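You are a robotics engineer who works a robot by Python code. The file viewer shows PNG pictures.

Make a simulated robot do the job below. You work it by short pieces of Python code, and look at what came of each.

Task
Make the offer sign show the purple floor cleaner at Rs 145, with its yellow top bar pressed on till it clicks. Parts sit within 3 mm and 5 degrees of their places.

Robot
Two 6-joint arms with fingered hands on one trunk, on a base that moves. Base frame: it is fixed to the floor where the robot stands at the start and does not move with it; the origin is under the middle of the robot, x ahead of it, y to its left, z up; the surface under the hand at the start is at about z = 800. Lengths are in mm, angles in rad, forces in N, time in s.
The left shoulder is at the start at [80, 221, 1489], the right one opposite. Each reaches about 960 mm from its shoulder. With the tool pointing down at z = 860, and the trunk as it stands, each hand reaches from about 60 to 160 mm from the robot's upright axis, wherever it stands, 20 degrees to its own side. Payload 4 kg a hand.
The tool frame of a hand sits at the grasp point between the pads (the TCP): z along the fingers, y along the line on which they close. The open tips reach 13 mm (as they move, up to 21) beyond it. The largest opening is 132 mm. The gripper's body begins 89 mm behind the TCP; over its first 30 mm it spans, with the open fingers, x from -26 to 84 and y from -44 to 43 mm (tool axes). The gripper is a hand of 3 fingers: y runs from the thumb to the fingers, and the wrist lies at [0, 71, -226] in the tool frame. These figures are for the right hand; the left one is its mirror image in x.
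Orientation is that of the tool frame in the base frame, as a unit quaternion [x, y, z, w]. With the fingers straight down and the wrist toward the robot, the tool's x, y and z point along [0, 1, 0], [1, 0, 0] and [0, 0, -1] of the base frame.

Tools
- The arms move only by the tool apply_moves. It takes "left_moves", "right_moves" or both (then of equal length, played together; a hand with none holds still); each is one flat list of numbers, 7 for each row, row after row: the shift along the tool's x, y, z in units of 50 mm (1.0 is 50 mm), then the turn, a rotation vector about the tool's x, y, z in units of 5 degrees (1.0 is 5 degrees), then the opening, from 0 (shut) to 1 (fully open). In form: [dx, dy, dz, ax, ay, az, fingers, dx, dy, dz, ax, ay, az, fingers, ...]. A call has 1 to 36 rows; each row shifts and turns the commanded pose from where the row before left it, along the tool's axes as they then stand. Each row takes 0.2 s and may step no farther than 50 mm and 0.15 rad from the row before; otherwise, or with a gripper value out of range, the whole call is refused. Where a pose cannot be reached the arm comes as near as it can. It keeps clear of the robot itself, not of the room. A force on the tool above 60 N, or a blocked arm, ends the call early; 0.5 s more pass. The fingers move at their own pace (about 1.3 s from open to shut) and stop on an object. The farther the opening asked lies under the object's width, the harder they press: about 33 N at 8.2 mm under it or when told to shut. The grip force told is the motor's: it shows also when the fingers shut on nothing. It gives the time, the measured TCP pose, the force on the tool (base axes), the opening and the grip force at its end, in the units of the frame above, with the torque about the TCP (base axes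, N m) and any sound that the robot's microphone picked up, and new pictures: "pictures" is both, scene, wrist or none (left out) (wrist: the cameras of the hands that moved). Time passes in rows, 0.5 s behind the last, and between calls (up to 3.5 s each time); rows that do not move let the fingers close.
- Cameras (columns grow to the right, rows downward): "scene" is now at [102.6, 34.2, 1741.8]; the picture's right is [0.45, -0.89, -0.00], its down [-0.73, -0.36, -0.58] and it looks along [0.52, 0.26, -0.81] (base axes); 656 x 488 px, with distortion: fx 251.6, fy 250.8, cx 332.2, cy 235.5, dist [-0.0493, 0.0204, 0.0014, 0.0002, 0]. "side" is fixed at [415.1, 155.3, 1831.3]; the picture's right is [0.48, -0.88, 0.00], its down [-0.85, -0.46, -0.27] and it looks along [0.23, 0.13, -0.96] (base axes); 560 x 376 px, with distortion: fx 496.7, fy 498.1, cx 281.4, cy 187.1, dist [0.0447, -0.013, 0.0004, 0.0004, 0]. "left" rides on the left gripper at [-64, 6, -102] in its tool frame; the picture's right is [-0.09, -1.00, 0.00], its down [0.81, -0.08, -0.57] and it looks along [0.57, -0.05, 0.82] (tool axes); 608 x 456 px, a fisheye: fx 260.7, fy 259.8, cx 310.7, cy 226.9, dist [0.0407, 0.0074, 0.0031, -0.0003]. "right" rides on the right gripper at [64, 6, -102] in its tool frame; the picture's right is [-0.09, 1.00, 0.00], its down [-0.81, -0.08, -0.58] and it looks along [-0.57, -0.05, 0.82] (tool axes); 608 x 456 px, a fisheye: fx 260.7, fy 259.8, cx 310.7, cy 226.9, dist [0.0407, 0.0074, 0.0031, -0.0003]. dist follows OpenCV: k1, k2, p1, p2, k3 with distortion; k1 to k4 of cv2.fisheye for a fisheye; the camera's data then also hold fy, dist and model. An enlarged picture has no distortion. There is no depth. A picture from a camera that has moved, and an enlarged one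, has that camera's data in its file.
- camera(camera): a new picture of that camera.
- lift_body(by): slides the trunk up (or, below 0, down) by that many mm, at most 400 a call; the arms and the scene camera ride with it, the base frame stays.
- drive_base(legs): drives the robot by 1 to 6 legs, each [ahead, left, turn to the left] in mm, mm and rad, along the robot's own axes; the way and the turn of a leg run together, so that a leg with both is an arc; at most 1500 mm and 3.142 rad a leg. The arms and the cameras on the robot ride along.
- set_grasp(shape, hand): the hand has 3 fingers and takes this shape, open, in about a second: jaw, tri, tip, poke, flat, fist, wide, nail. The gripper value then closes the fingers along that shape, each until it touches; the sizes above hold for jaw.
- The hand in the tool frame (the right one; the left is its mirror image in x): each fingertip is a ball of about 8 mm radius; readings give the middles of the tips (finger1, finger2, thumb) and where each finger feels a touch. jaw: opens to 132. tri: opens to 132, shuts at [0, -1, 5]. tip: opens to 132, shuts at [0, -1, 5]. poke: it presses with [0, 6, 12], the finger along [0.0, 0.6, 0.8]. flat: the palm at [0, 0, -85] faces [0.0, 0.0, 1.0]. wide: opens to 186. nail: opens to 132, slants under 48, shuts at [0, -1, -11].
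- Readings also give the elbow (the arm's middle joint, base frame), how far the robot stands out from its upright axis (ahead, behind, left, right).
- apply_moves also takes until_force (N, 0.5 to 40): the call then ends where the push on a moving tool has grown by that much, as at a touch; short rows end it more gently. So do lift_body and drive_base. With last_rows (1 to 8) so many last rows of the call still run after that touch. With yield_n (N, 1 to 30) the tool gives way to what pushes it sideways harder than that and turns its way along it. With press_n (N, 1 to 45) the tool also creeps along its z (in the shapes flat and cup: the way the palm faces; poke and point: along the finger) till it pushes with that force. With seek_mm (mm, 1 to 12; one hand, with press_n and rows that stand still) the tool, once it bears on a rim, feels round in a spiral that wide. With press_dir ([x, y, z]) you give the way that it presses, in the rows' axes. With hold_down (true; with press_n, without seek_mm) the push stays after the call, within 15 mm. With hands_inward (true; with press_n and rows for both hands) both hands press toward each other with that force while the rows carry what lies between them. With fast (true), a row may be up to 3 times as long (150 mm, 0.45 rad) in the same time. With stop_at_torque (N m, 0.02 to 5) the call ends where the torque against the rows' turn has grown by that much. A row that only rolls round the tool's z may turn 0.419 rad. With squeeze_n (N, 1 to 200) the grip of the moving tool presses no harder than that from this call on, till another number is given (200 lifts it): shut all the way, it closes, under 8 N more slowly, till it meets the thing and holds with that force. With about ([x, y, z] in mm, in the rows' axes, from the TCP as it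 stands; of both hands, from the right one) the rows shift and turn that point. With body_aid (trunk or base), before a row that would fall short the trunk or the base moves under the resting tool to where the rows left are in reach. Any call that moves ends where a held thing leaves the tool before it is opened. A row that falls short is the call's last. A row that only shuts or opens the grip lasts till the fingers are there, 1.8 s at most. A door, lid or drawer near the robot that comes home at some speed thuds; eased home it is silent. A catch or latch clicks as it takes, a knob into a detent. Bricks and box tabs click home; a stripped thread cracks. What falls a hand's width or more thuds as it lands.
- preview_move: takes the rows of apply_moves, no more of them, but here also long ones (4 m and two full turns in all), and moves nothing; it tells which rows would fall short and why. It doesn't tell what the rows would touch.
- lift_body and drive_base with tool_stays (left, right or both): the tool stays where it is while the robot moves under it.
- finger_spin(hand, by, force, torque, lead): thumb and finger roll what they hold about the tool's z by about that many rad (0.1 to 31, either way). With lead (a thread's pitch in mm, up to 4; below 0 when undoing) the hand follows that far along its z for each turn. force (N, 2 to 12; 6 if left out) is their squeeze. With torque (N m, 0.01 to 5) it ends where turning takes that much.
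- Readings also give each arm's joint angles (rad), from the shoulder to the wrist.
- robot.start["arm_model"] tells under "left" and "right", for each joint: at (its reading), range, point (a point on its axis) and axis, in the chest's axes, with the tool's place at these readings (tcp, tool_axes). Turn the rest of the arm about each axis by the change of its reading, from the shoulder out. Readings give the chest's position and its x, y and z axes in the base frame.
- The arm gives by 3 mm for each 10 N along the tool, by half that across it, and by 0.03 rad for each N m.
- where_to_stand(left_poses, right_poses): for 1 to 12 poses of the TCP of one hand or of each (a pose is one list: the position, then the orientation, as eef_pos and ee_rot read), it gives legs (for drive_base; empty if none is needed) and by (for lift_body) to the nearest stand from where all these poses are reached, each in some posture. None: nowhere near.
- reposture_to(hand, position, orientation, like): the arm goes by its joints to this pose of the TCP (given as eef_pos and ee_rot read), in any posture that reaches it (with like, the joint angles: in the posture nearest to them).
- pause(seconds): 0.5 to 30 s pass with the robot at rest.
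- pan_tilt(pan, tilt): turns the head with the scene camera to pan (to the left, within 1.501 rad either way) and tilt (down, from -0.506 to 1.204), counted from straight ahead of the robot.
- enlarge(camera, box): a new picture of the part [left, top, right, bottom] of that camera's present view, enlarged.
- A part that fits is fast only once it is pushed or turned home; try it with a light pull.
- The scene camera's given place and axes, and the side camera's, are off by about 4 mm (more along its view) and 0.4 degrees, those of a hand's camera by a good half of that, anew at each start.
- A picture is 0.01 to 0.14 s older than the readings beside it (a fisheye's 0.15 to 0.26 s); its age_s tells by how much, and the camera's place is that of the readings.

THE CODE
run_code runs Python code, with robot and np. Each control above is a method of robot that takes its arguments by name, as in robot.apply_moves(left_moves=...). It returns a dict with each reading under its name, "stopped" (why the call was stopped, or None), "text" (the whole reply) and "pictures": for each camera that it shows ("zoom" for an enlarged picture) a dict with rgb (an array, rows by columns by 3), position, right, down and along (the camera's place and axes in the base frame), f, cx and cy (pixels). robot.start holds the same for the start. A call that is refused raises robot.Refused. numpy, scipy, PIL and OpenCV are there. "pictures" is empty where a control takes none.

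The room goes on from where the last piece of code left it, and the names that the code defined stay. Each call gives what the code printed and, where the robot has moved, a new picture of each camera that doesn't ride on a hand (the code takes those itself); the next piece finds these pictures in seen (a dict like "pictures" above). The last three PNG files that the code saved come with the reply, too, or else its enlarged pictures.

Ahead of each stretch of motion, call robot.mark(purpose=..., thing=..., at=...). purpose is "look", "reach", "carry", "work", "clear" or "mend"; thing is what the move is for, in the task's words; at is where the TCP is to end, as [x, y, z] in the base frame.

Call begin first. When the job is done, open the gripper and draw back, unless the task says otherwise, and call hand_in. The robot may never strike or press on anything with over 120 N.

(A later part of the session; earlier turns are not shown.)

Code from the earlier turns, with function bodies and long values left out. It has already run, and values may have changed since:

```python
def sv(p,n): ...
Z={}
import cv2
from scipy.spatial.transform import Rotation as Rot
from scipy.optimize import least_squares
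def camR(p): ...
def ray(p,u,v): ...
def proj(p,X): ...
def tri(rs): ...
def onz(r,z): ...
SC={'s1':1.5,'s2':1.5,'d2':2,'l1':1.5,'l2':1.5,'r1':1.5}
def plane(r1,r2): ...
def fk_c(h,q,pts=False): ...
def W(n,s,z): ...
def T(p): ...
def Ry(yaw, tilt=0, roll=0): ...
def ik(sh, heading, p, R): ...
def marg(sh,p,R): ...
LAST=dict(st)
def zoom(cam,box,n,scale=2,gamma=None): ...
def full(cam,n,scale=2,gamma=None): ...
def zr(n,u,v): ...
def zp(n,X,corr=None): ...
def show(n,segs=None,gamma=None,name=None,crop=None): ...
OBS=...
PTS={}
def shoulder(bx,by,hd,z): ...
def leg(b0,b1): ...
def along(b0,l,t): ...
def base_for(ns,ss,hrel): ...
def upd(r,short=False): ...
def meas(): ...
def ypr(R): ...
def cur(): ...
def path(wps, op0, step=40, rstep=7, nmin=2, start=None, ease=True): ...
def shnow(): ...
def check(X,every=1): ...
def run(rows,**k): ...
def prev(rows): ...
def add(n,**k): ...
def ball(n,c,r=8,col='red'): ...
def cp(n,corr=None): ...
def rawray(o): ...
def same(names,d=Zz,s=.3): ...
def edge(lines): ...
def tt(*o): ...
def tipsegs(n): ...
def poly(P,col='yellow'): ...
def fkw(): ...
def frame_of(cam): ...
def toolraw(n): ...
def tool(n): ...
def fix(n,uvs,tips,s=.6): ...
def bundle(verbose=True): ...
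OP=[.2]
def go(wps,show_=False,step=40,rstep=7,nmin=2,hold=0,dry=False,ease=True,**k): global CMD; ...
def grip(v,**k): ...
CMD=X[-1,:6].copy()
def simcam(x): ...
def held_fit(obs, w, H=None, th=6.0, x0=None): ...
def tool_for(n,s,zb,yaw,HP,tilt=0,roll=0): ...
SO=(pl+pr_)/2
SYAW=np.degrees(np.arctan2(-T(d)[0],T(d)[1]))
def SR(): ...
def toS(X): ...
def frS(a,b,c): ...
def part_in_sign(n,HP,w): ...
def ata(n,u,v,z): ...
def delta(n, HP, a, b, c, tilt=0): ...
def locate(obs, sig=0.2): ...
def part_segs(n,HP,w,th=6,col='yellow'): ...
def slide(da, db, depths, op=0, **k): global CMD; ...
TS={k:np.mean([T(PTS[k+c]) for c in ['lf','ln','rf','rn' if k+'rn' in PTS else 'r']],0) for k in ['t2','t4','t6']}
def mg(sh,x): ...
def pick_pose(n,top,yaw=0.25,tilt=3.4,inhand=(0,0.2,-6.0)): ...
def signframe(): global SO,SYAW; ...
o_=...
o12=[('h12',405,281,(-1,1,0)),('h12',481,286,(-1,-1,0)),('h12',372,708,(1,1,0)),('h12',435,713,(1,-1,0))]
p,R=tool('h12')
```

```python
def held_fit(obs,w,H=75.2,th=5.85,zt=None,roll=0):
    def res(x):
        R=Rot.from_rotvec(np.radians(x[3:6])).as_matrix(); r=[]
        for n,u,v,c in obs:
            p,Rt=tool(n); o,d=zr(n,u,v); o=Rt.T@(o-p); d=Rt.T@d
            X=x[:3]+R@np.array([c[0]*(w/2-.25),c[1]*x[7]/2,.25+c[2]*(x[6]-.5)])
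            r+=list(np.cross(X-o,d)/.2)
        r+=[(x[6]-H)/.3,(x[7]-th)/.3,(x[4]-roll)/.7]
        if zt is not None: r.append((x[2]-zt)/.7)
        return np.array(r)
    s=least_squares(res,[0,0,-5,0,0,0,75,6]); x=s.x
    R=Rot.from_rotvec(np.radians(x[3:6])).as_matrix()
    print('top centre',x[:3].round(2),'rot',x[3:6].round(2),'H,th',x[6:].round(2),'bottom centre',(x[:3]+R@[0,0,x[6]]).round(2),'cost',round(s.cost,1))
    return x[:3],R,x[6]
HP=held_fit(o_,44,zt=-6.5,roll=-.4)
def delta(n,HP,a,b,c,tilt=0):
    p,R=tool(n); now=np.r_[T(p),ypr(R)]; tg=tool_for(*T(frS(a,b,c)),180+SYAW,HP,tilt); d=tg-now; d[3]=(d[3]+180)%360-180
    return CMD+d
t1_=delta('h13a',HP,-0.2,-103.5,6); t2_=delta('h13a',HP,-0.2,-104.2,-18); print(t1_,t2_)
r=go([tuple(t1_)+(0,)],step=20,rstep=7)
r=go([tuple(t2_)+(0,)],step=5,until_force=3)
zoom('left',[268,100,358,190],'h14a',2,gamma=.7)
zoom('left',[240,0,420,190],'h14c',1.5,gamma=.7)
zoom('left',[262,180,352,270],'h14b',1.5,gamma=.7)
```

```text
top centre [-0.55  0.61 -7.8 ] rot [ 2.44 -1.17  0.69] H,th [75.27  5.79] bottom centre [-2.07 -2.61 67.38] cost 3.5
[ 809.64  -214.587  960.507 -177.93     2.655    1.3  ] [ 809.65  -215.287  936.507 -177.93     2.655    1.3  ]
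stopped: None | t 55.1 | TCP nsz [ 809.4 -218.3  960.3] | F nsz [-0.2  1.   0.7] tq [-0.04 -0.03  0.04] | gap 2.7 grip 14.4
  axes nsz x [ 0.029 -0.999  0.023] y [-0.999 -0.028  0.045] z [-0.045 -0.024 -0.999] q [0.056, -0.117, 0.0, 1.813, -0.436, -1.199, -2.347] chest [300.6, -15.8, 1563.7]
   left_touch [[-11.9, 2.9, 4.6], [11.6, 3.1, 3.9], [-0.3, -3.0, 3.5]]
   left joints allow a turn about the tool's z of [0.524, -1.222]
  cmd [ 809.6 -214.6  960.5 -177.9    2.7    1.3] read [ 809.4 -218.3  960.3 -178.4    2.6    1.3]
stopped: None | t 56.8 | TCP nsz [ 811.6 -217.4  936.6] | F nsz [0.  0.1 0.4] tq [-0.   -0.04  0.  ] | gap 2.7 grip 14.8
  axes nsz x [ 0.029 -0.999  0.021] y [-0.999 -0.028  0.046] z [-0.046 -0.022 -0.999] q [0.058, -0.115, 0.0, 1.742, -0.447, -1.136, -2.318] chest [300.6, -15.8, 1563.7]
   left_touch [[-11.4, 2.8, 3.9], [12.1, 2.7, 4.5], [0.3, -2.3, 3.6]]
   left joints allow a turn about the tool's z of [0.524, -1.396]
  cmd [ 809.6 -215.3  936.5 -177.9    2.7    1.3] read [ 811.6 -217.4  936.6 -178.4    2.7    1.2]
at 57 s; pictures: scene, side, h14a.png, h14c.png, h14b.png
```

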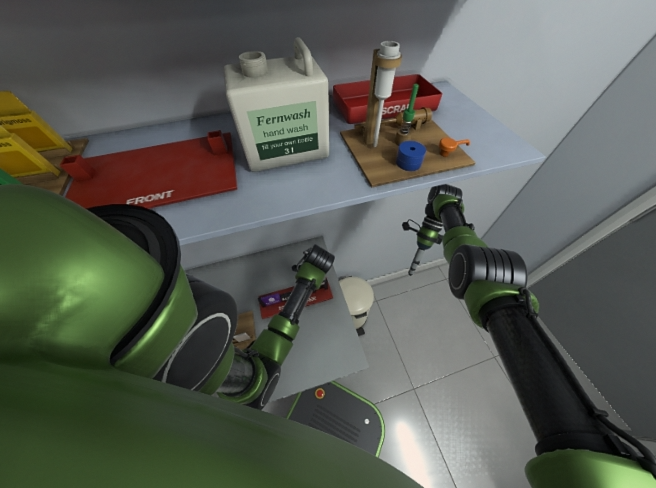

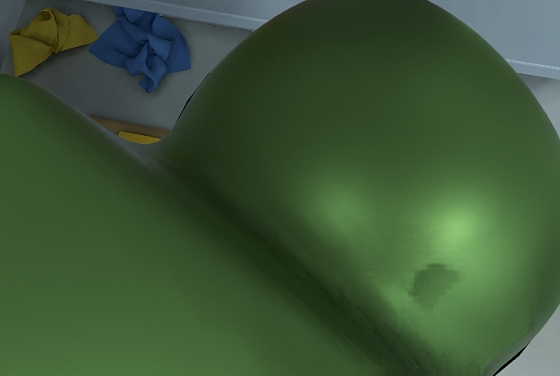

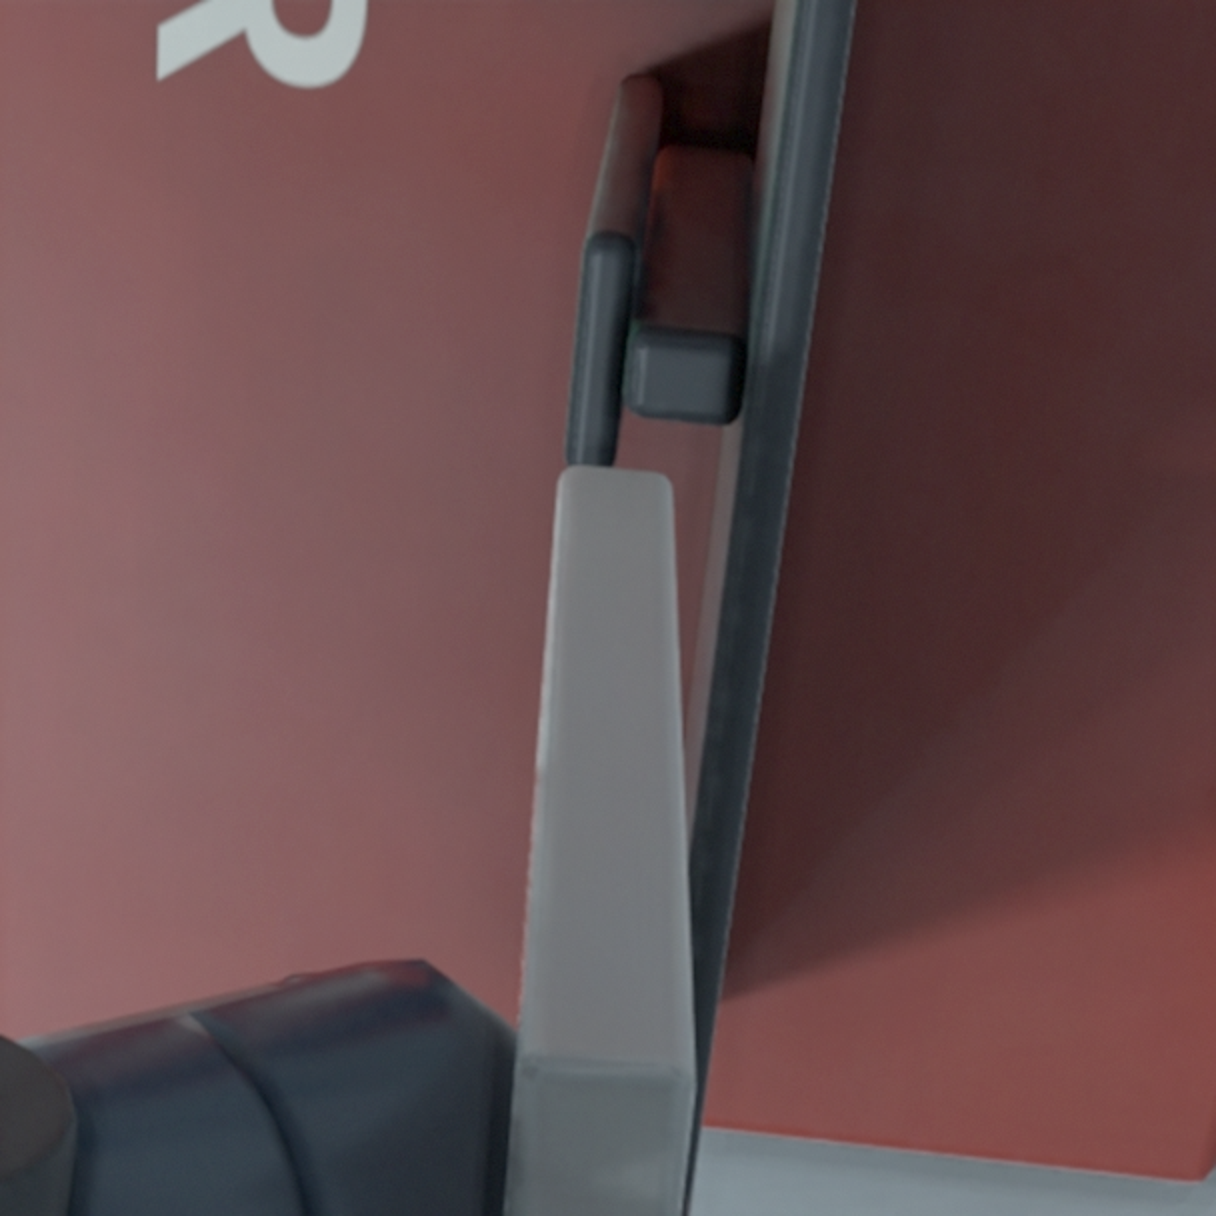

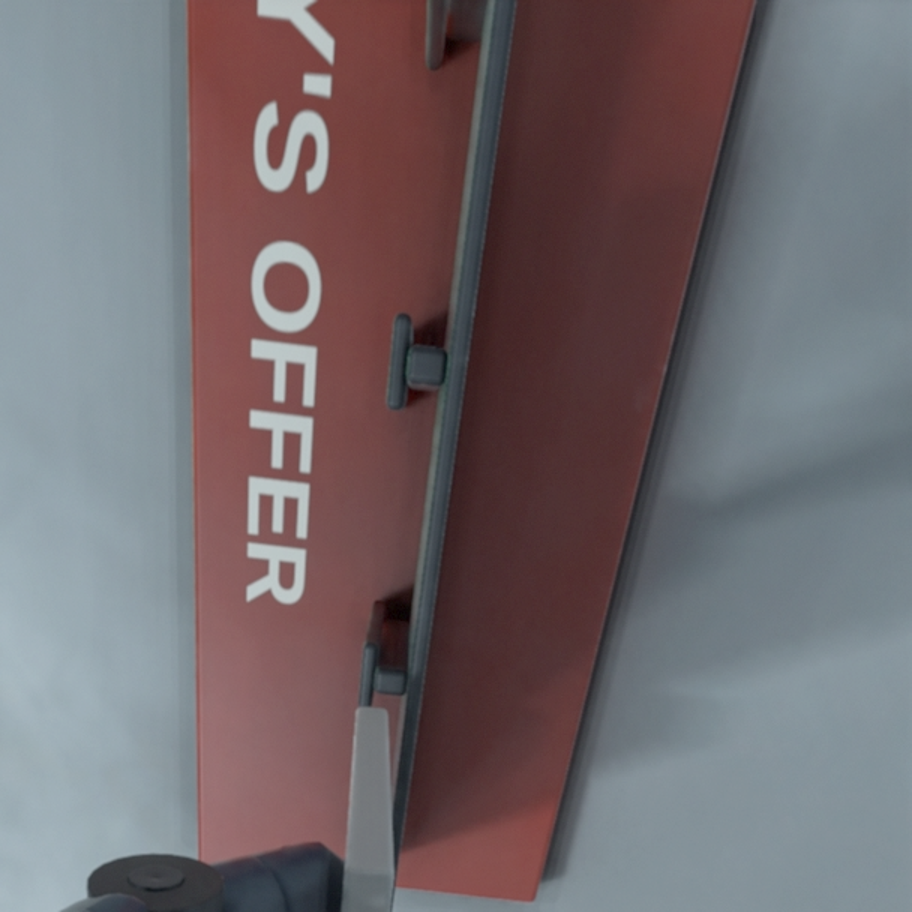

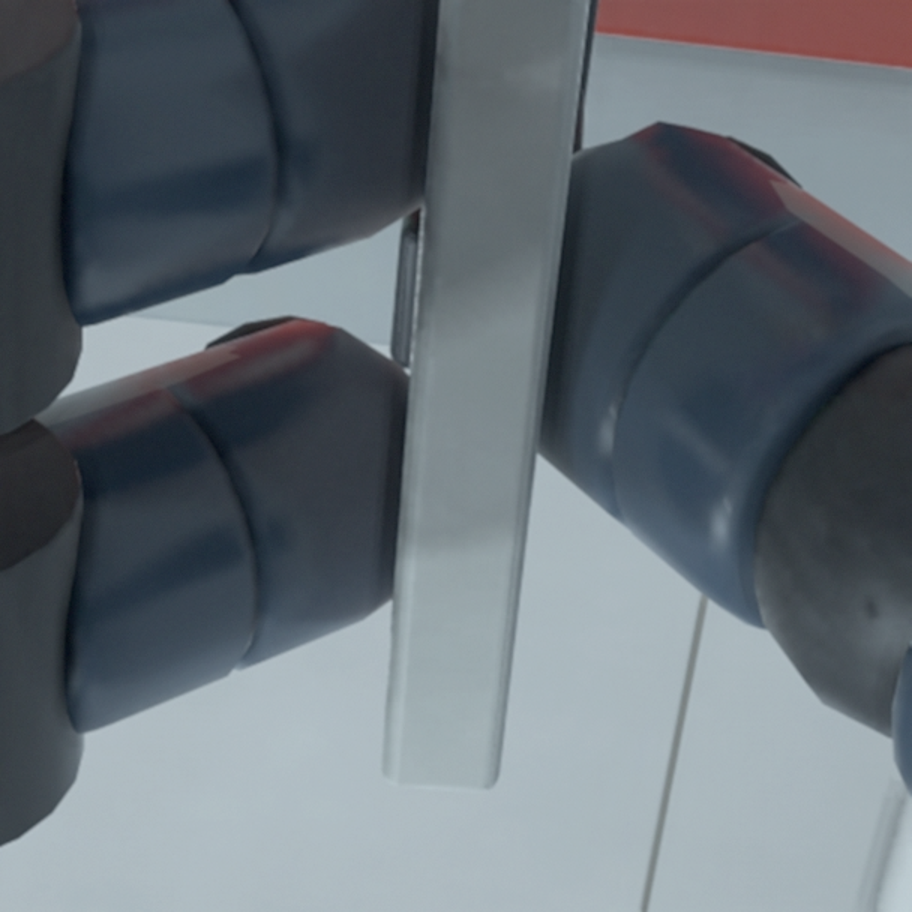

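```python
locate([('h14a',157,81,'Rtail'),('h14a',633,325,'rib2_fl'),('h14a',745,333,'rib2_bl'),('h14a',737,425,'rib2_br'),('h14a',626,412,'rib2_fr'),('h14a',1205,1183,'base_br'),('h14c',251,340,'F1bl'),('h14c',317,347,'F1tl'),('h14c',313,419,'F2tl'),('h14c',248,476,'Ebl'),('h14c',409,345,'rib1_fl'),('h14c',447,348,'rib1_bl'),('h14c',443,389,'rib1_br'),('h14c',406,385,'rib1_fr')])
o14=[('h14a',559,464,(-1,1,1)),('h14a',672,472,(-1,-1,1)),('h14a',517,1056,(-1,1,0)),('h14a',697,1069,(-1,-1,0)),('h14b',381,781,(1,1,0)),('h14b',497,790,(1,-1,0))]
HP=held_fit(o14,44,zt=-6.5,roll=-.4)
part_in_sign('h14a',HP,44)
print('backplate top',[ata('h14a',*uv,-24) for uv in [(798,5),(854,5),(742,430),(797,430),(693,860),(742,860)]])
print('lip',[ata('h14a',*uv,-28) for uv in [(585,250),(636,250),(566,450),(616,450)]])
```

```text
locate shift [0.88 0.12 0.99] [-0.03 -0.11  0.1 ] res [0.13, 0.14, 0.24, 0.18, 0.09, 0.37, 0.31, 0.08, 0.29, 0.78, 0.2, 0.12, 0.75, 0.28]
tool [ 810.79 -219.49  937.69] [-178.39    2.59    1.2 ] cmd [ 809.65 -215.29  936.51 -177.93    2.65    1.3 ]
top centre [-0.49  0.15 -7.56] rot [ 0.62 -0.19 -0.  ] H,th [75.23  5.92] bottom centre [-0.73 -0.66 67.66] cost 1.9
bot near [ -3.36 -83.35 -17.64]
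bot far [  -2.7  -127.34  -16.87]
bot mid [  -3.03 -105.35  -17.25]
top mid [  -0.46 -103.98   57.92]
backplate top [array([  3.33, -61.9 , -24.  ]), array([  6.13, -61.6 , -24.  ]), array([  3.2 , -82.63, -24.  ]), array([  6.16, -82.3 , -24.  ]), array([   3.48, -107.09,  -24.  ]), array([   6.34, -106.75,  -24.  ])]
lip [array([ -6.3 , -75.36, -28.  ]), array([ -3.57, -75.06, -28.  ]), array([ -6.32, -85.82, -28.  ]), array([ -3.54, -85.51, -28.  ])]
at 57 s; pictures: none, as the robot has not moved
```

```python
r=upd(robot.pause(seconds=1.0)); print(LAST['left_fingertips'])
zoom('left',[268,100,358,190],'h15a',2,gamma=.7)
def flow(n1,n2,pts,w=20):
    a=cv2.cvtColor(Z[n1]['rgb'],cv2.COLOR_RGB2GRAY);b=cv2.cvtColor(Z[n2]['rgb'],cv2.COLOR_RGB2GRAY); s=SC[n1]
    P=(np.array(pts,np.float32)/s).reshape(-1,1,2); Q,ok,e=cv2.calcOpticalFlowPyrLK(a,b,P,None,winSize=(2*w+1,2*w+1),maxLevel=2); return ((Q-P)[:,0]*s).round(1)
print(flow('h14a','h15a',[(615,480),(685,375),(157,75),(600,1062)]))
import os; os.remove('h15a.png')
zoom('scene',[250,265,350,335],'s5',1.5,gamma=0.7)
```

```text
stopped: None | t 57.8 | TCP nsz [ 811.5 -217.3  936.5] | F nsz [-0.1 -0.2 -0.3] tq [ 0.01  0.03 -0.03] | gap 2.1 grip 14.7
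  axes nsz x [ 0.029 -0.999  0.021] y [-0.999 -0.028  0.046] z [-0.046 -0.022 -0.999] q [0.058, -0.115, 0.0, 1.742, -0.447, -1.136, -2.318] chest [300.6, -15.8, 1563.7]
   left_mean force [0.01, 0.04, -0.09]
   left_touch [[-11.4, 3.2, 3.9], [11.9, 3.9, 4.1], [0.4, -3.0, 3.5]]
   right_mean force [-0.12, 0.07, -0.23]
[[-12.4, 9.2, 3.8], [11.9, 9.6, 4.9], [1.0, -8.8, 4.2]]
[[  5.7   0.3]
 [-33.9  13.4]
 [  1.7  12. ]
 [ 10.    0.6]]
at 58 s; pictures: scene, side, s5.png
```

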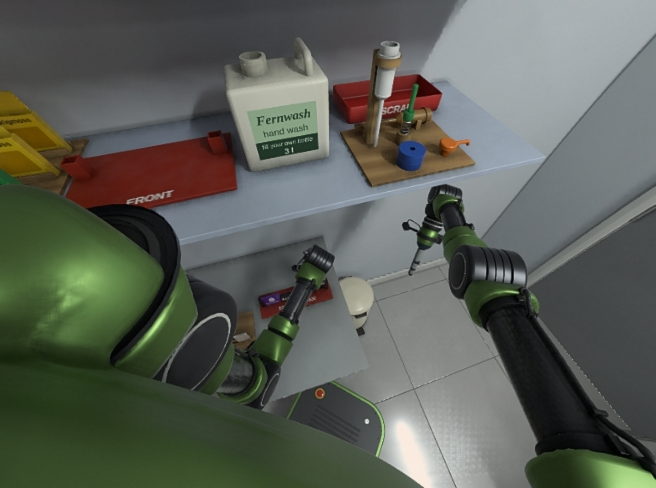

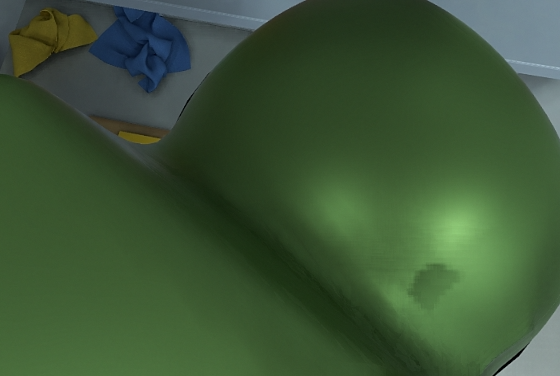

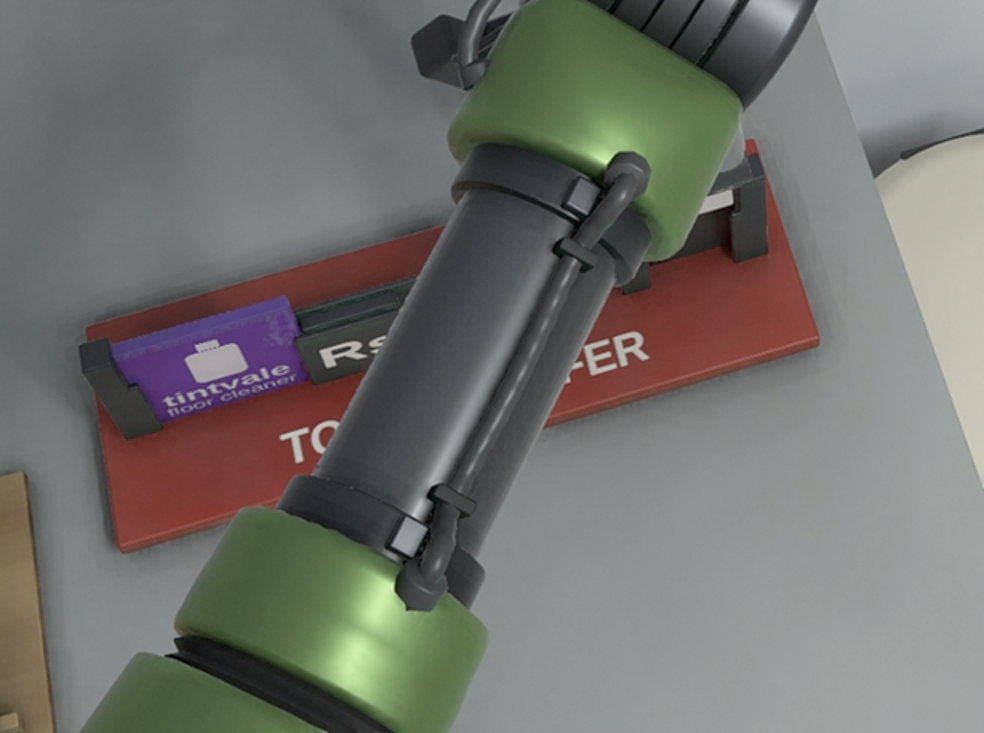

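```python
def match(n1,n2,pts,w=40,m=50):
    s=SC[n1]; out=[]
    a=cv2.cvtColor(Z[n1]['rgb'],cv2.COLOR_RGB2GRAY).astype(np.float32);b=cv2.cvtColor(Z[n2]['rgb'],cv2.COLOR_RGB2GRAY).astype(np.float32)
    a=cv2.resize(a,None,fx=s,fy=s,interpolation=cv2.INTER_CUBIC);b=cv2.resize(b,None,fx=SC[n2],fy=SC[n2],interpolation=cv2.INTER_CUBIC)
    a=cv2.copyMakeBorder(a,200,200,200,200,cv2.BORDER_REPLICATE);b=cv2.copyMakeBorder(b,200,200,200,200,cv2.BORDER_REPLICATE)
    for u,v in pts:
        u+=200;v+=200
        r=cv2.matchTemplate(b[v-w-m:v+w+m+1,u-w-m:u+w+m+1],a[v-w:v+w+1,u-w:u+w+1],cv2.TM_CCOEFF_NORMED); _,sc_,_,loc=cv2.minMaxLoc(r); out.append((loc[0]-m,loc[1]-m,round(sc_,2)))
    return out
pts=[(660,480),(525,1060),(735,415),(165,70),(420,965)]
print(match('h14a','h15a',pts))
for i in range(3):
    zoom('left',[268,100,358,190],'h15b',2,gamma=.7); print(match('h14a','h15b',pts),Z['h15b']['position'],Z['h15b']['age_s'])
print(Z['h14a']['position'],Z['h15a']['position'])
```

```text
[(1, 0, 0.98), (0, 0, 1.0), (3, 16, 0.95), (2, 12, 1.0), (0, 0, 1.0)]
[(1, 0, 0.98), (0, 0, 1.0), (3, 16, 0.95), (2, 12, 1.0), (0, 0, 1.0)] [ 816.    91.2 1037. ] 0.197
[(1, 0, 0.98), (0, 0, 1.0), (3, 16, 0.95), (2, 12, 1.0), (0, 0, 1.0)] [ 816.    91.2 1037. ] 0.197
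[(1, 0, 0.98), (0, 0, 1.0), (3, 16, 0.95), (2, 12, 1.0), (0, 0, 1.0)] [ 816.    91.2 1037. ] 0.197
[ 816.    91.1 1037.1] [ 816.    91.2 1037. ]
at 58 s; pictures: h15b.png
```

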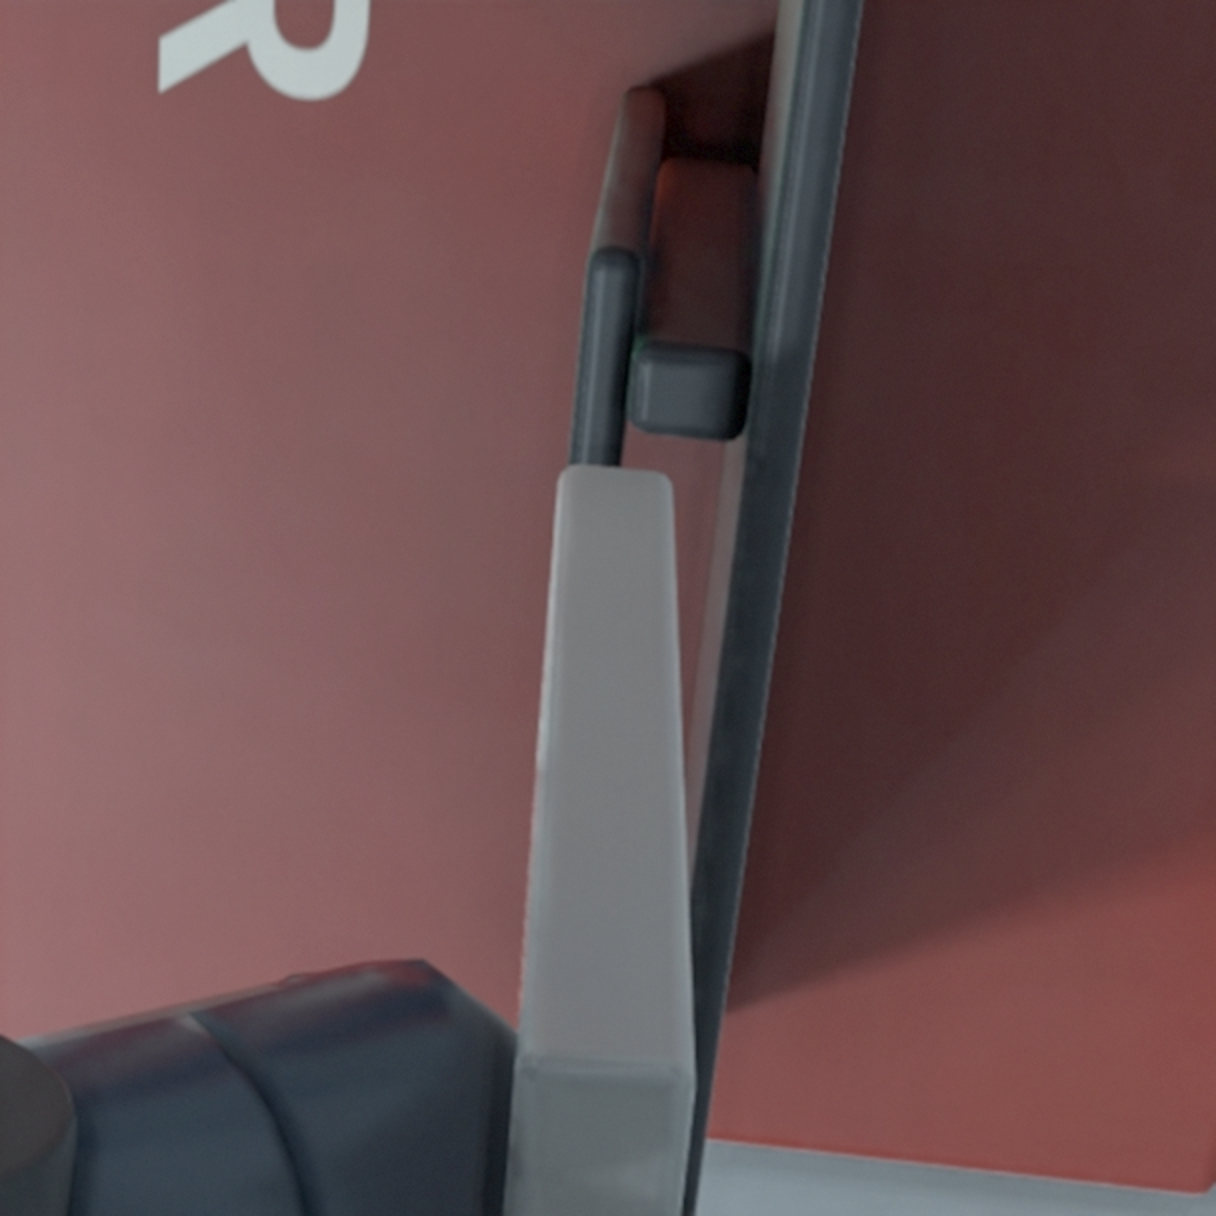

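```python
zoom('left',[240,0,420,190],'h15c',1.5,gamma=.7); os.remove('h15c.png')
def relocate(pairs,obs,w=35,m=60,minsc=.8):
    # carry picked points from older pictures to new ones by template matching
    out=[]
    for n,u,v,k in obs:
        du,dv,sc_=match(n,pairs[n],[(int(u),int(v))],w=w,m=m)[0]
        if sc_>minsc: out.append((pairs[n],u+du,v+dv,k))
        else: print('drop',k,sc_)
    return out
L14=[('h14a',157,81,'Rtail'),('h14a',633,325,'rib2_fl'),('h14a',745,333,'rib2_bl'),('h14a',737,425,'rib2_br'),('h14a',626,412,'rib2_fr'),('h14c',251,340,'F1bl'),('h14c',317,347,'F1tl'),('h14c',313,419,'F2tl'),('h14c',409,345,'rib1_fl'),('h14c',447,348,'rib1_bl'),('h14c',406,385,'rib1_fr')]
L15=relocate({'h14a':'h15b','h14c':'h15c'},L14); locate(L15)
part_in_sign('h15b',HP,44)
t1_=delta('h15b',HP,-0.2,-105.6,-21); print(t1_-CMD)
r=go([tuple(t1_)+(0,)],step=3,nmin=2,hold=3,until_force=3)
zoom('left',[268,100,358,190],'h16a',2,gamma=.7)
zoom('left',[240,0,420,190],'h16c',1.5,gamma=.7); os.remove('h16c.png')
L16=relocate({'h14a':'h16a','h14c':'h16c'},L14); locate(L16)
print(match('h14a','h16a',[(660,480),(570,480),(525,1060),(690,1070)],w=25))
part_in_sign('h16a',HP,44)
```

```text
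locate shift [0.74 0.44 0.1 ] [-0.01 -0.04  0.01] res [0.06, 0.08, 0.24, 0.11, 0.06, 0.38, 0.06, 0.25, 0.14, 0.23, 0.34]
tool [ 810.46 -219.06  936.67] [-178.5     2.64    1.18] cmd [ 809.65 -215.29  936.51 -177.93    2.65    1.3 ]
bot near [ -3.7  -82.89 -18.65]
bot far [  -3.12 -126.88  -17.89]
bot mid [  -3.41 -104.88  -18.27]
top mid [  -0.77 -103.54   56.9 ]
[ 0.854 -1.911 -2.684 -0.712 -2.021 -0.995]
stopped: None | t 58.9 | TCP nsz [ 812.8 -218.5  933.6] | F nsz [-0.6 -0.5  0.6] tq [-0.01 -0.01 -0.03] | gap 2.1 grip 15.1
  axes nsz x [ 0.016 -1.     0.005] y [-1.    -0.016  0.014] z [-0.014 -0.005 -1.   ] q [0.035, -0.117, 0.0, 1.728, -0.492, -1.115, -2.295] chest [300.6, -15.8, 1563.7]
   left_mean force [0.15, -0.29, 0.12]
   left_touch [[-11.5, 2.7, 4.8], [12.0, 2.7, 4.2], [-0.3, -2.6, 4.0]]
   right_mean force [-0.2, -0.03, 0.13]
   left joints allow a turn about the tool's z of [0.524, -1.396]
  cmd [ 810.5 -217.2  933.8 -178.6    0.6    0.3] read [ 812.8 -218.5  933.6 -179.1    0.8    0.3]
drop Rtail 0.79
drop rib2_fl 0.59
drop rib2_bl 0.74
drop rib2_br 0.76
drop rib2_fr 0.74
locate shift [ 0.91  0.52 -1.06] [-0.11 -0.11 -0.01] res [0.14, 0.21, 0.1, 0.28, 0.14, 0.35]
tool [ 811.92 -220.55  932.99] [-179.09    0.84    0.2 ] cmd [ 810.5  -217.2   933.82 -178.64    0.63    0.3 ]
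[(6, -14, 0.89), (7, -14, 0.97), (1, 6, 0.99), (0, -50, 0.87)]
bot near [  0.09 -83.21 -22.  ]
bot far [   0.19 -127.21  -21.99]
bot mid [   0.14 -105.21  -22.  ]
top mid [   0.44 -105.19   53.23]
at 59 s; pictures: scene, side, h16a.png
```

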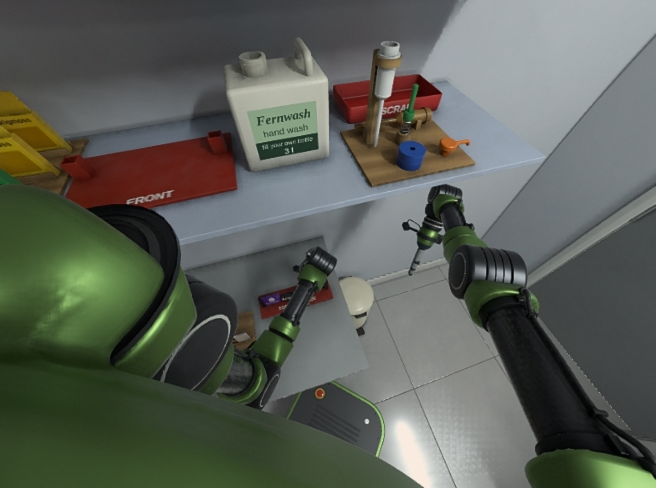

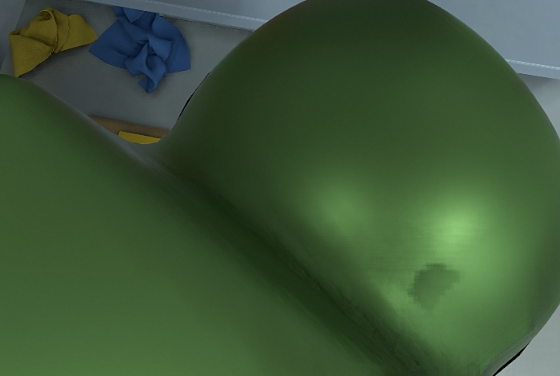

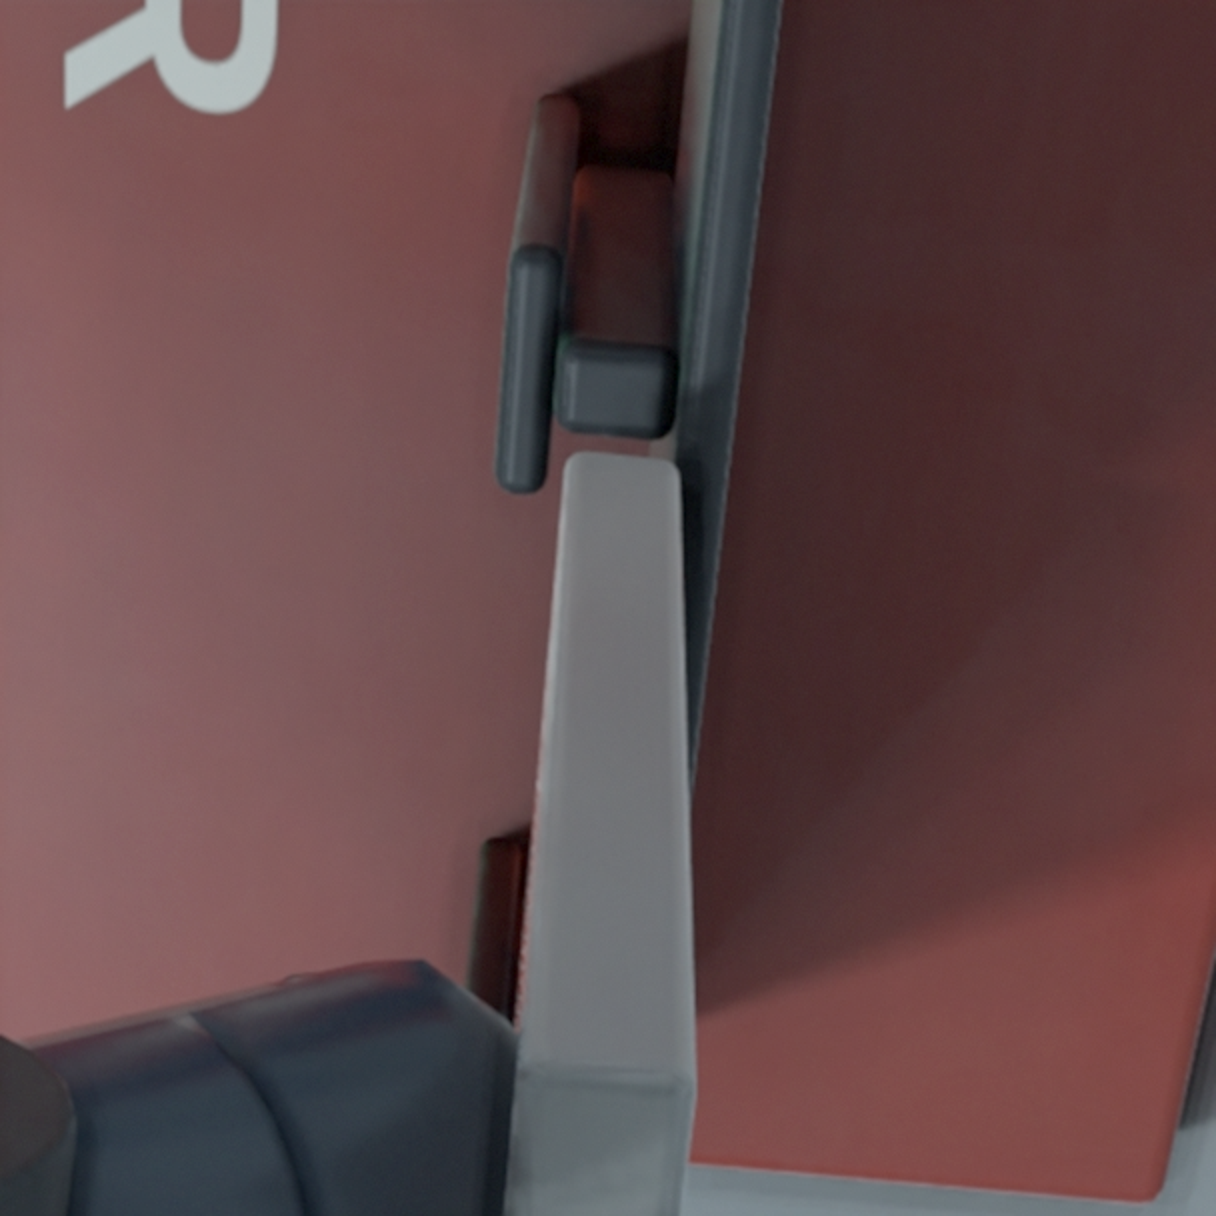

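```python
zoom('left',[262,180,352,270],'h16b',1.5,gamma=.7)
locate([o for o in L16 if o[0]=='h16c']+[('h16a',64,110,'Rtail'),('h16a',564,337,'rib2_fl'),('h16a',680,346,'rib2_bl'),('h16a',672,440,'rib2_br'),('h16a',557,427,'rib2_fr'),('h16a',1159,1203,'base_br')])
m=match('h14b','h16b',[(388,770),(490,778)],w=25); print(m)
o16=[('h16a',566,451,(-1,1,1)),('h16a',680,459,(-1,-1,1)),('h16a',517,1062,(-1,1,0)),('h16a',697,1075,(-1,-1,0)),('h16b',381+m[0][0],781+m[0][1],(1,1,0)),('h16b',497+m[1][0],790+m[1][1],(1,-1,0))]
HP=held_fit(o16,44,zt=-7.2,roll=-.8)
part_in_sign('h16a',HP,44)
print('backplate top',[ata('h16a',*uv,-24) for uv in [(724,5),(782,5),(679,430),(734,430)]])
print('lip',[ata('h16a',*uv,-28) for uv in [(510,260),(562,260),(496,470),(547,470)]])
zoom('scene',[295,265,355,310],'s6',1.5,gamma=0.7)
```

```text
locate shift [ 0.71  0.27 -0.76] [-0.07 -0.15 -0.02] res [0.25, 0.18, 0.21, 0.16, 0.02, 0.47, 0.08, 0.24, 0.29, 0.22, 0.12, 0.22]
tool [ 811.79 -220.73  933.25] [-179.09    0.8     0.16] cmd [ 810.5  -217.2   933.82 -178.64    0.63    0.3 ]
[(-7, -4, 0.88), (-6, -4, 0.96)]
top centre [-0.46  0.31 -7.61] rot [ 0.86 -0.82  0.44] H,th [75.21  5.94] bottom centre [-1.52 -0.82 67.59] cost 0.6
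bot near [  0.33 -82.55 -21.41]
bot far [   0.08 -126.55  -21.91]
bot mid [   0.21 -104.55  -21.66]
top mid [   0.13 -105.4    53.54]
backplate top [array([  3.33, -61.75, -24.  ]), array([  6.18, -61.5 , -24.  ]), array([  3.23, -81.96, -24.  ]), array([  6.13, -81.69, -24.  ])]
lip [array([ -6.42, -75.18, -28.  ]), array([ -3.69, -74.94, -28.  ]), array([ -6.39, -85.92, -28.  ]), array([ -3.61, -85.67, -28.  ])]
at 59 s; pictures: h16b.png, s6.png
```

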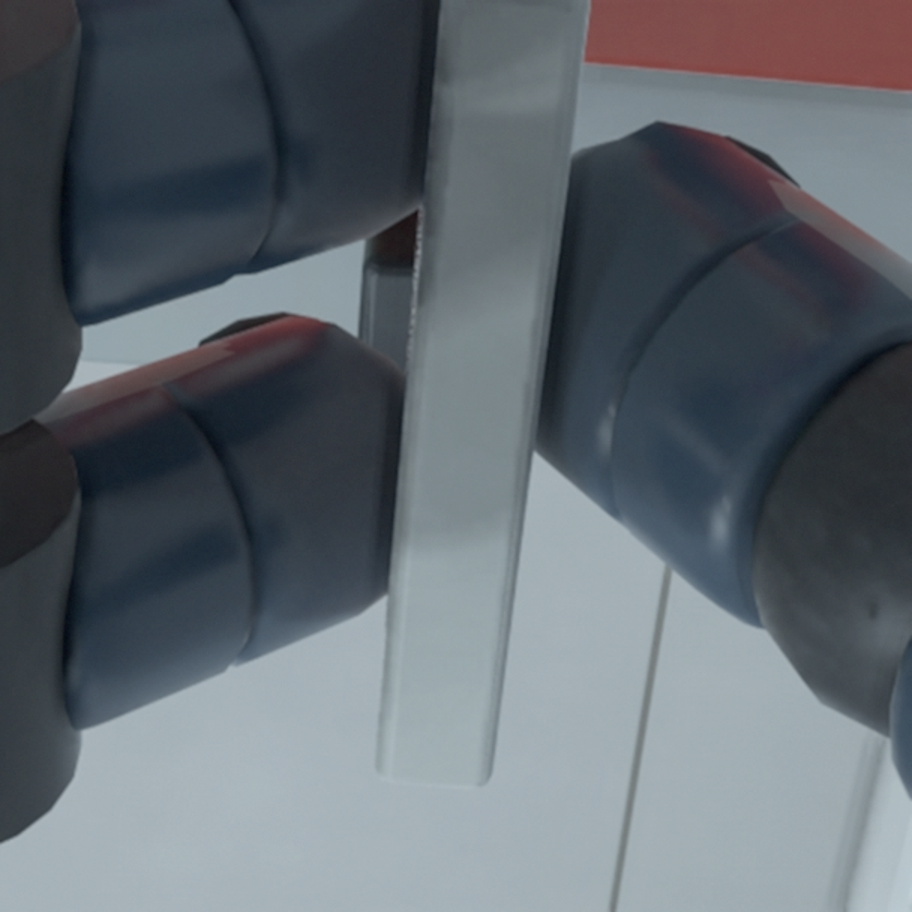

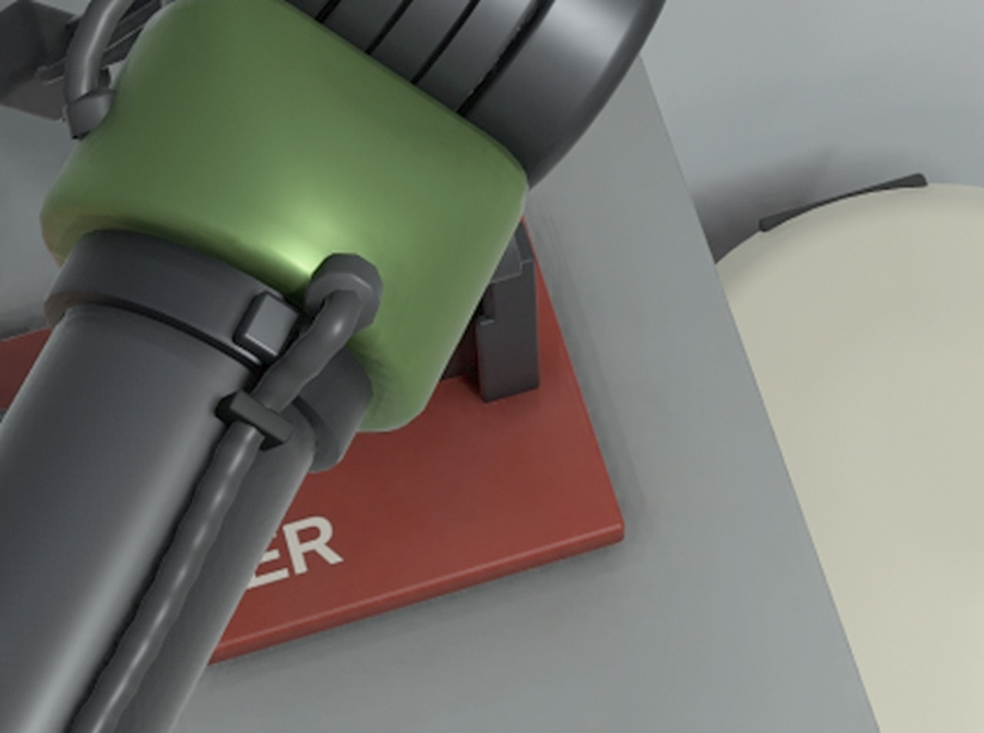

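```python
r=slide(-0.4,-0.9,[0.5,1.5,3,5,8,12,17,22,27,32,37,42,47,50,52,54,55.5],until_force=3)
zoom('left',[262,100,392,230],'h17a',1.5,gamma=.7)
```

```text
stopped: None | t 63.0 | TCP nsz [ 810.2 -219.6  878.7] | F nsz [0.8 1.3 1.6] tq [-0.01 -0.03 -0.01] | gap 2.1 grip 14.8
  axes nsz x [ 0.016 -1.     0.005] y [-1.    -0.016  0.014] z [-0.014 -0.005 -1.   ] q [0.031, -0.093, 0.0, 1.543, -0.539, -0.977, -2.199] chest [300.4, -15.8, 1563.7]
   left_touch [[-10.2, 2.3, 3.8], [12.6, 3.2, 3.5], [-0.1, -3.6, 4.6]]
   left joints allow a turn about the tool's z of [0.524, -1.92]
  went [ -2.6  -1.1 -54.9]
at 63 s; pictures: scene, side, h17a.png
```

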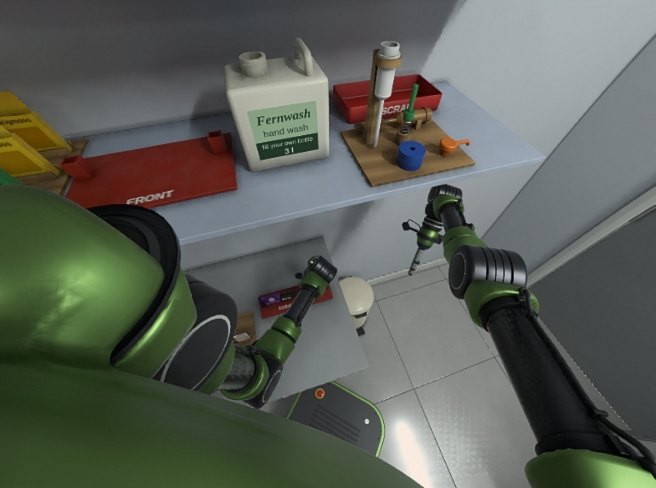

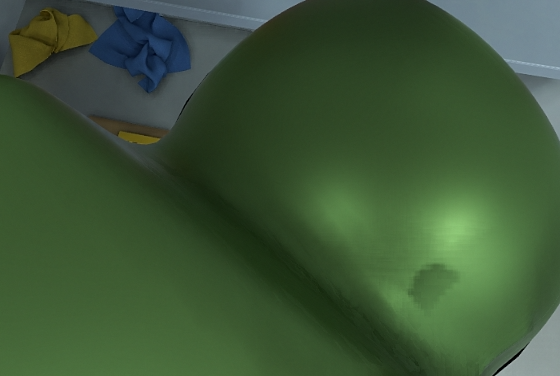

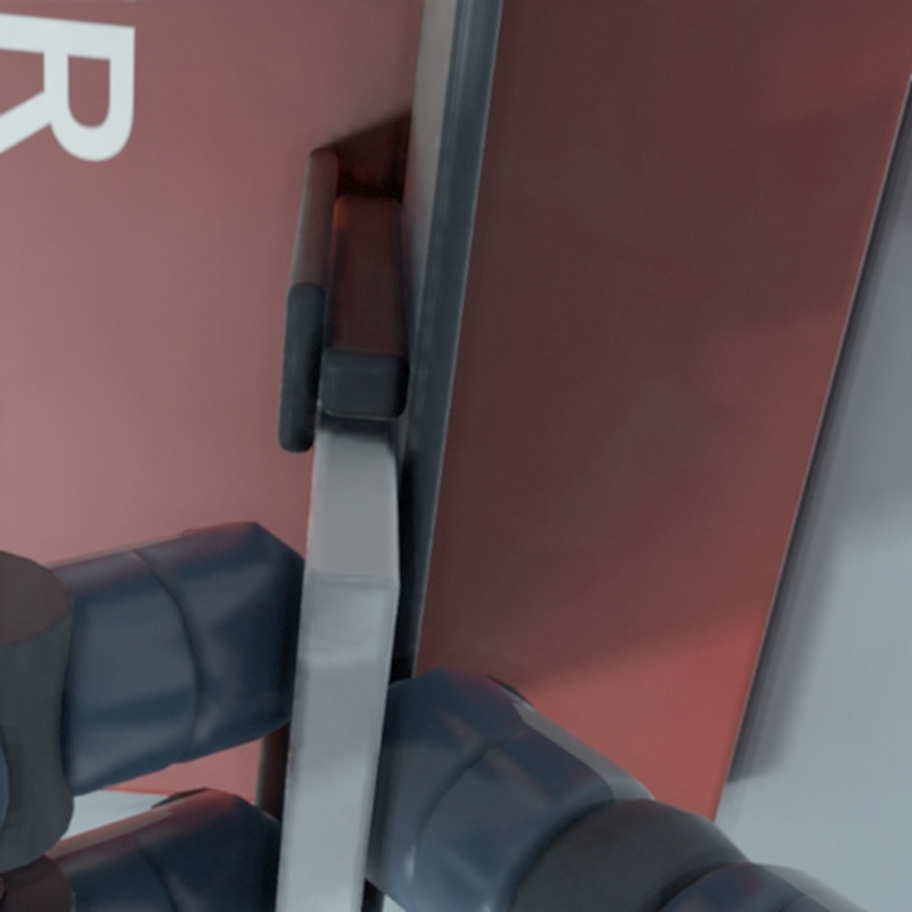

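```python
c=CMD.copy()
def reach_path(c,tgt):
    return [(795,c[1]+(tgt[1]-c[1])*.3,940,-128,2,0,.25),(745,c[1]+(tgt[1]-c[1])*.68,940,-58,4,0,.25),(tgt[0],tgt[1],906,0.25,2,0,.22)]
OP[0]=.25
WP=[(c[0],c[1],915,c[3],c[4],0,.25)]+reach_path(c,TS['t2']+[0,2,0])
rows=go(WP,dry=True,step=38,rstep=8,show_=3)
OP[0]=0
```

```text
[ 810. -218.  878. -179.    1.    0.] [ 0.04 -0.11  1.55 -0.54 -0.97 -2.19] 155
[ 810. -212.  922. -177.    1.    0.] [ 0.04 -0.13  1.7  -0.52 -1.1  -2.25] 191
[ 805. -144.  935. -159.    1.    0.] [ 0.17 -0.21  1.81 -0.57 -1.23 -2.1 ] 219
[ 798.  -51.  940. -135.    2.    0.] [ 0.4  -0.27  1.89 -0.62 -1.35 -1.94] 238
[ 789.   19.  940. -115.    2.    0.] [ 0.62 -0.29  1.9  -0.63 -1.43 -1.84] 242
[776.  84. 940. -96.   3.   0.] [ 0.84 -0.28  1.89 -0.63 -1.49 -1.76] 239
[761. 149. 940. -77.   4.   0.] [ 1.07 -0.23  1.85 -0.63 -1.56 -1.68] 229
[745. 214. 940. -58.   4.   0.] [ 1.29 -0.15  1.78 -0.63 -1.64 -1.59] 210
[729. 280. 935. -39.   4.   0.] [ 1.47 -0.03  1.65 -0.63 -1.71 -1.46] 178
[712. 346. 923. -21.   3.   0.] [ 1.62  0.12  1.44 -0.61 -1.77 -1.28] 131
[695. 409. 908.  -3.   2.   0.] [ 1.75  0.3   1.14 -0.57 -1.79 -1.06] 77
31 rows
every row is in reach
left fingertips at the last pose, as now bent (base frame): [[558.0, 596.0, 905.0], [551.0, 619.0, 904.0], [537.0, 602.0, 904.0]]
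at 63 s; pictures: scene, side
```

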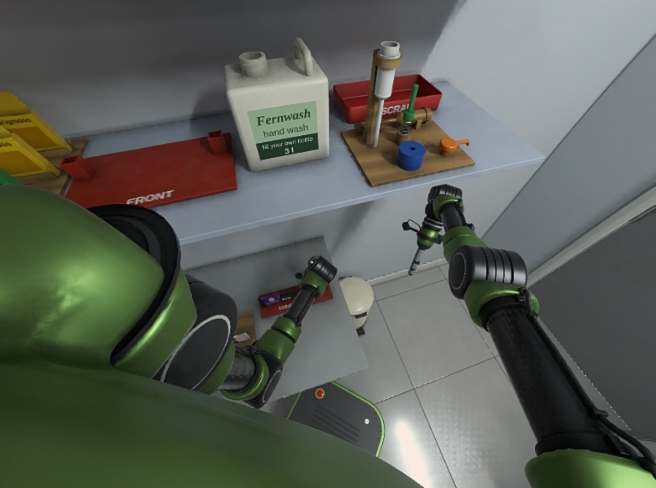

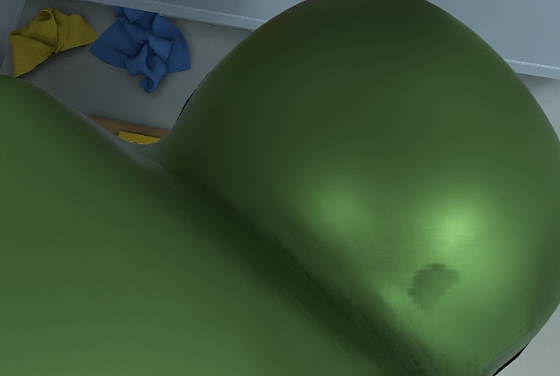

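```python
robot.mark(purpose='clear',thing='digit 5 tile',at=W(c[0],c[1]-3,915).tolist())
r=grip(.25)
r=go(WP[:1],step=20,ease=False)
robot.mark(purpose='reach',thing='digit 4 tile',at=W(*(TS['t2']-[0,0,6])).tolist())
r=go(WP[1:],step=38,rstep=8,hold=2)
zoom('left',[235,130,395,290],'h18',2,gamma=.8)
zoom('scene',[250,265,350,335],'s7',1.5,gamma=0.7)
```

```text
stopped: None | t 64.4 | TCP nsz [ 810.2 -219.6  878.3] | F nsz [ 0.9 -0.4  0.4] tq [-0.02 -0.02  0.02] | gap 34.0 grip 0.0
  axes nsz x [ 0.016 -1.     0.005] y [-1.    -0.016  0.014] z [-0.014 -0.005 -1.   ] q [0.031, -0.093, 0.0, 1.543, -0.539, -0.977, -2.199] chest [300.5, -15.8, 1563.7]
   left_mean force [-0.23, 0.08, 0.68]
   right_mean force [0.19, -0.17, 0.15]
   left joints allow a turn about the tool's z of [0.524, -1.92]
stopped: None | t 65.6 | TCP nsz [ 812.3 -220.3  915. ] | F nsz [-0.3  1.4  0.6] tq [-0.    0.02 -0.02] | gap 34.1 grip 0.0
  axes nsz x [ 0.016 -1.    -0.004] y [-1.    -0.016  0.015] z [-0.015  0.004 -1.   ] q [0.024, -0.106, 0.0, 1.662, -0.517, -1.075, -2.257] chest [300.7, -15.8, 1563.7]
   left joints allow a turn about the tool's z of [0.524, -1.571]
  cmd [ 810.1 -218.1  915.  -178.6    0.6    0. ] read [ 812.3 -220.3  915.  -179.1    0.9   -0.2]
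stopped: None | t 71.0 | TCP nsz [700.4 417.5 908.8] | F nsz [ 0.2  0.2 -0.9] tq [-0.01  0.    0.06] | gap 29.7 grip 0.1
  axes nsz x [0.011 1.    0.002] y [ 0.999 -0.011  0.036] z [ 0.036  0.002 -0.999] q [1.744, 0.335, 0.0, 1.103, -0.559, -1.798, -1.025] chest [299.8, -12.0, 1561.8]
   left_mean force [-0.03, 0.11, -0.02]
   right_mean force [-0.16, 0.01, -0.15]
   left joints allow a turn about the tool's z of [1.92, -0.698]
  cmd [691.7 418.9 906.    0.2   2.    0. ] read [700.4 417.5 908.8  -0.6   2.1   0.1]
at 71 s; pictures: scene, side, h18.png, s7.png
```

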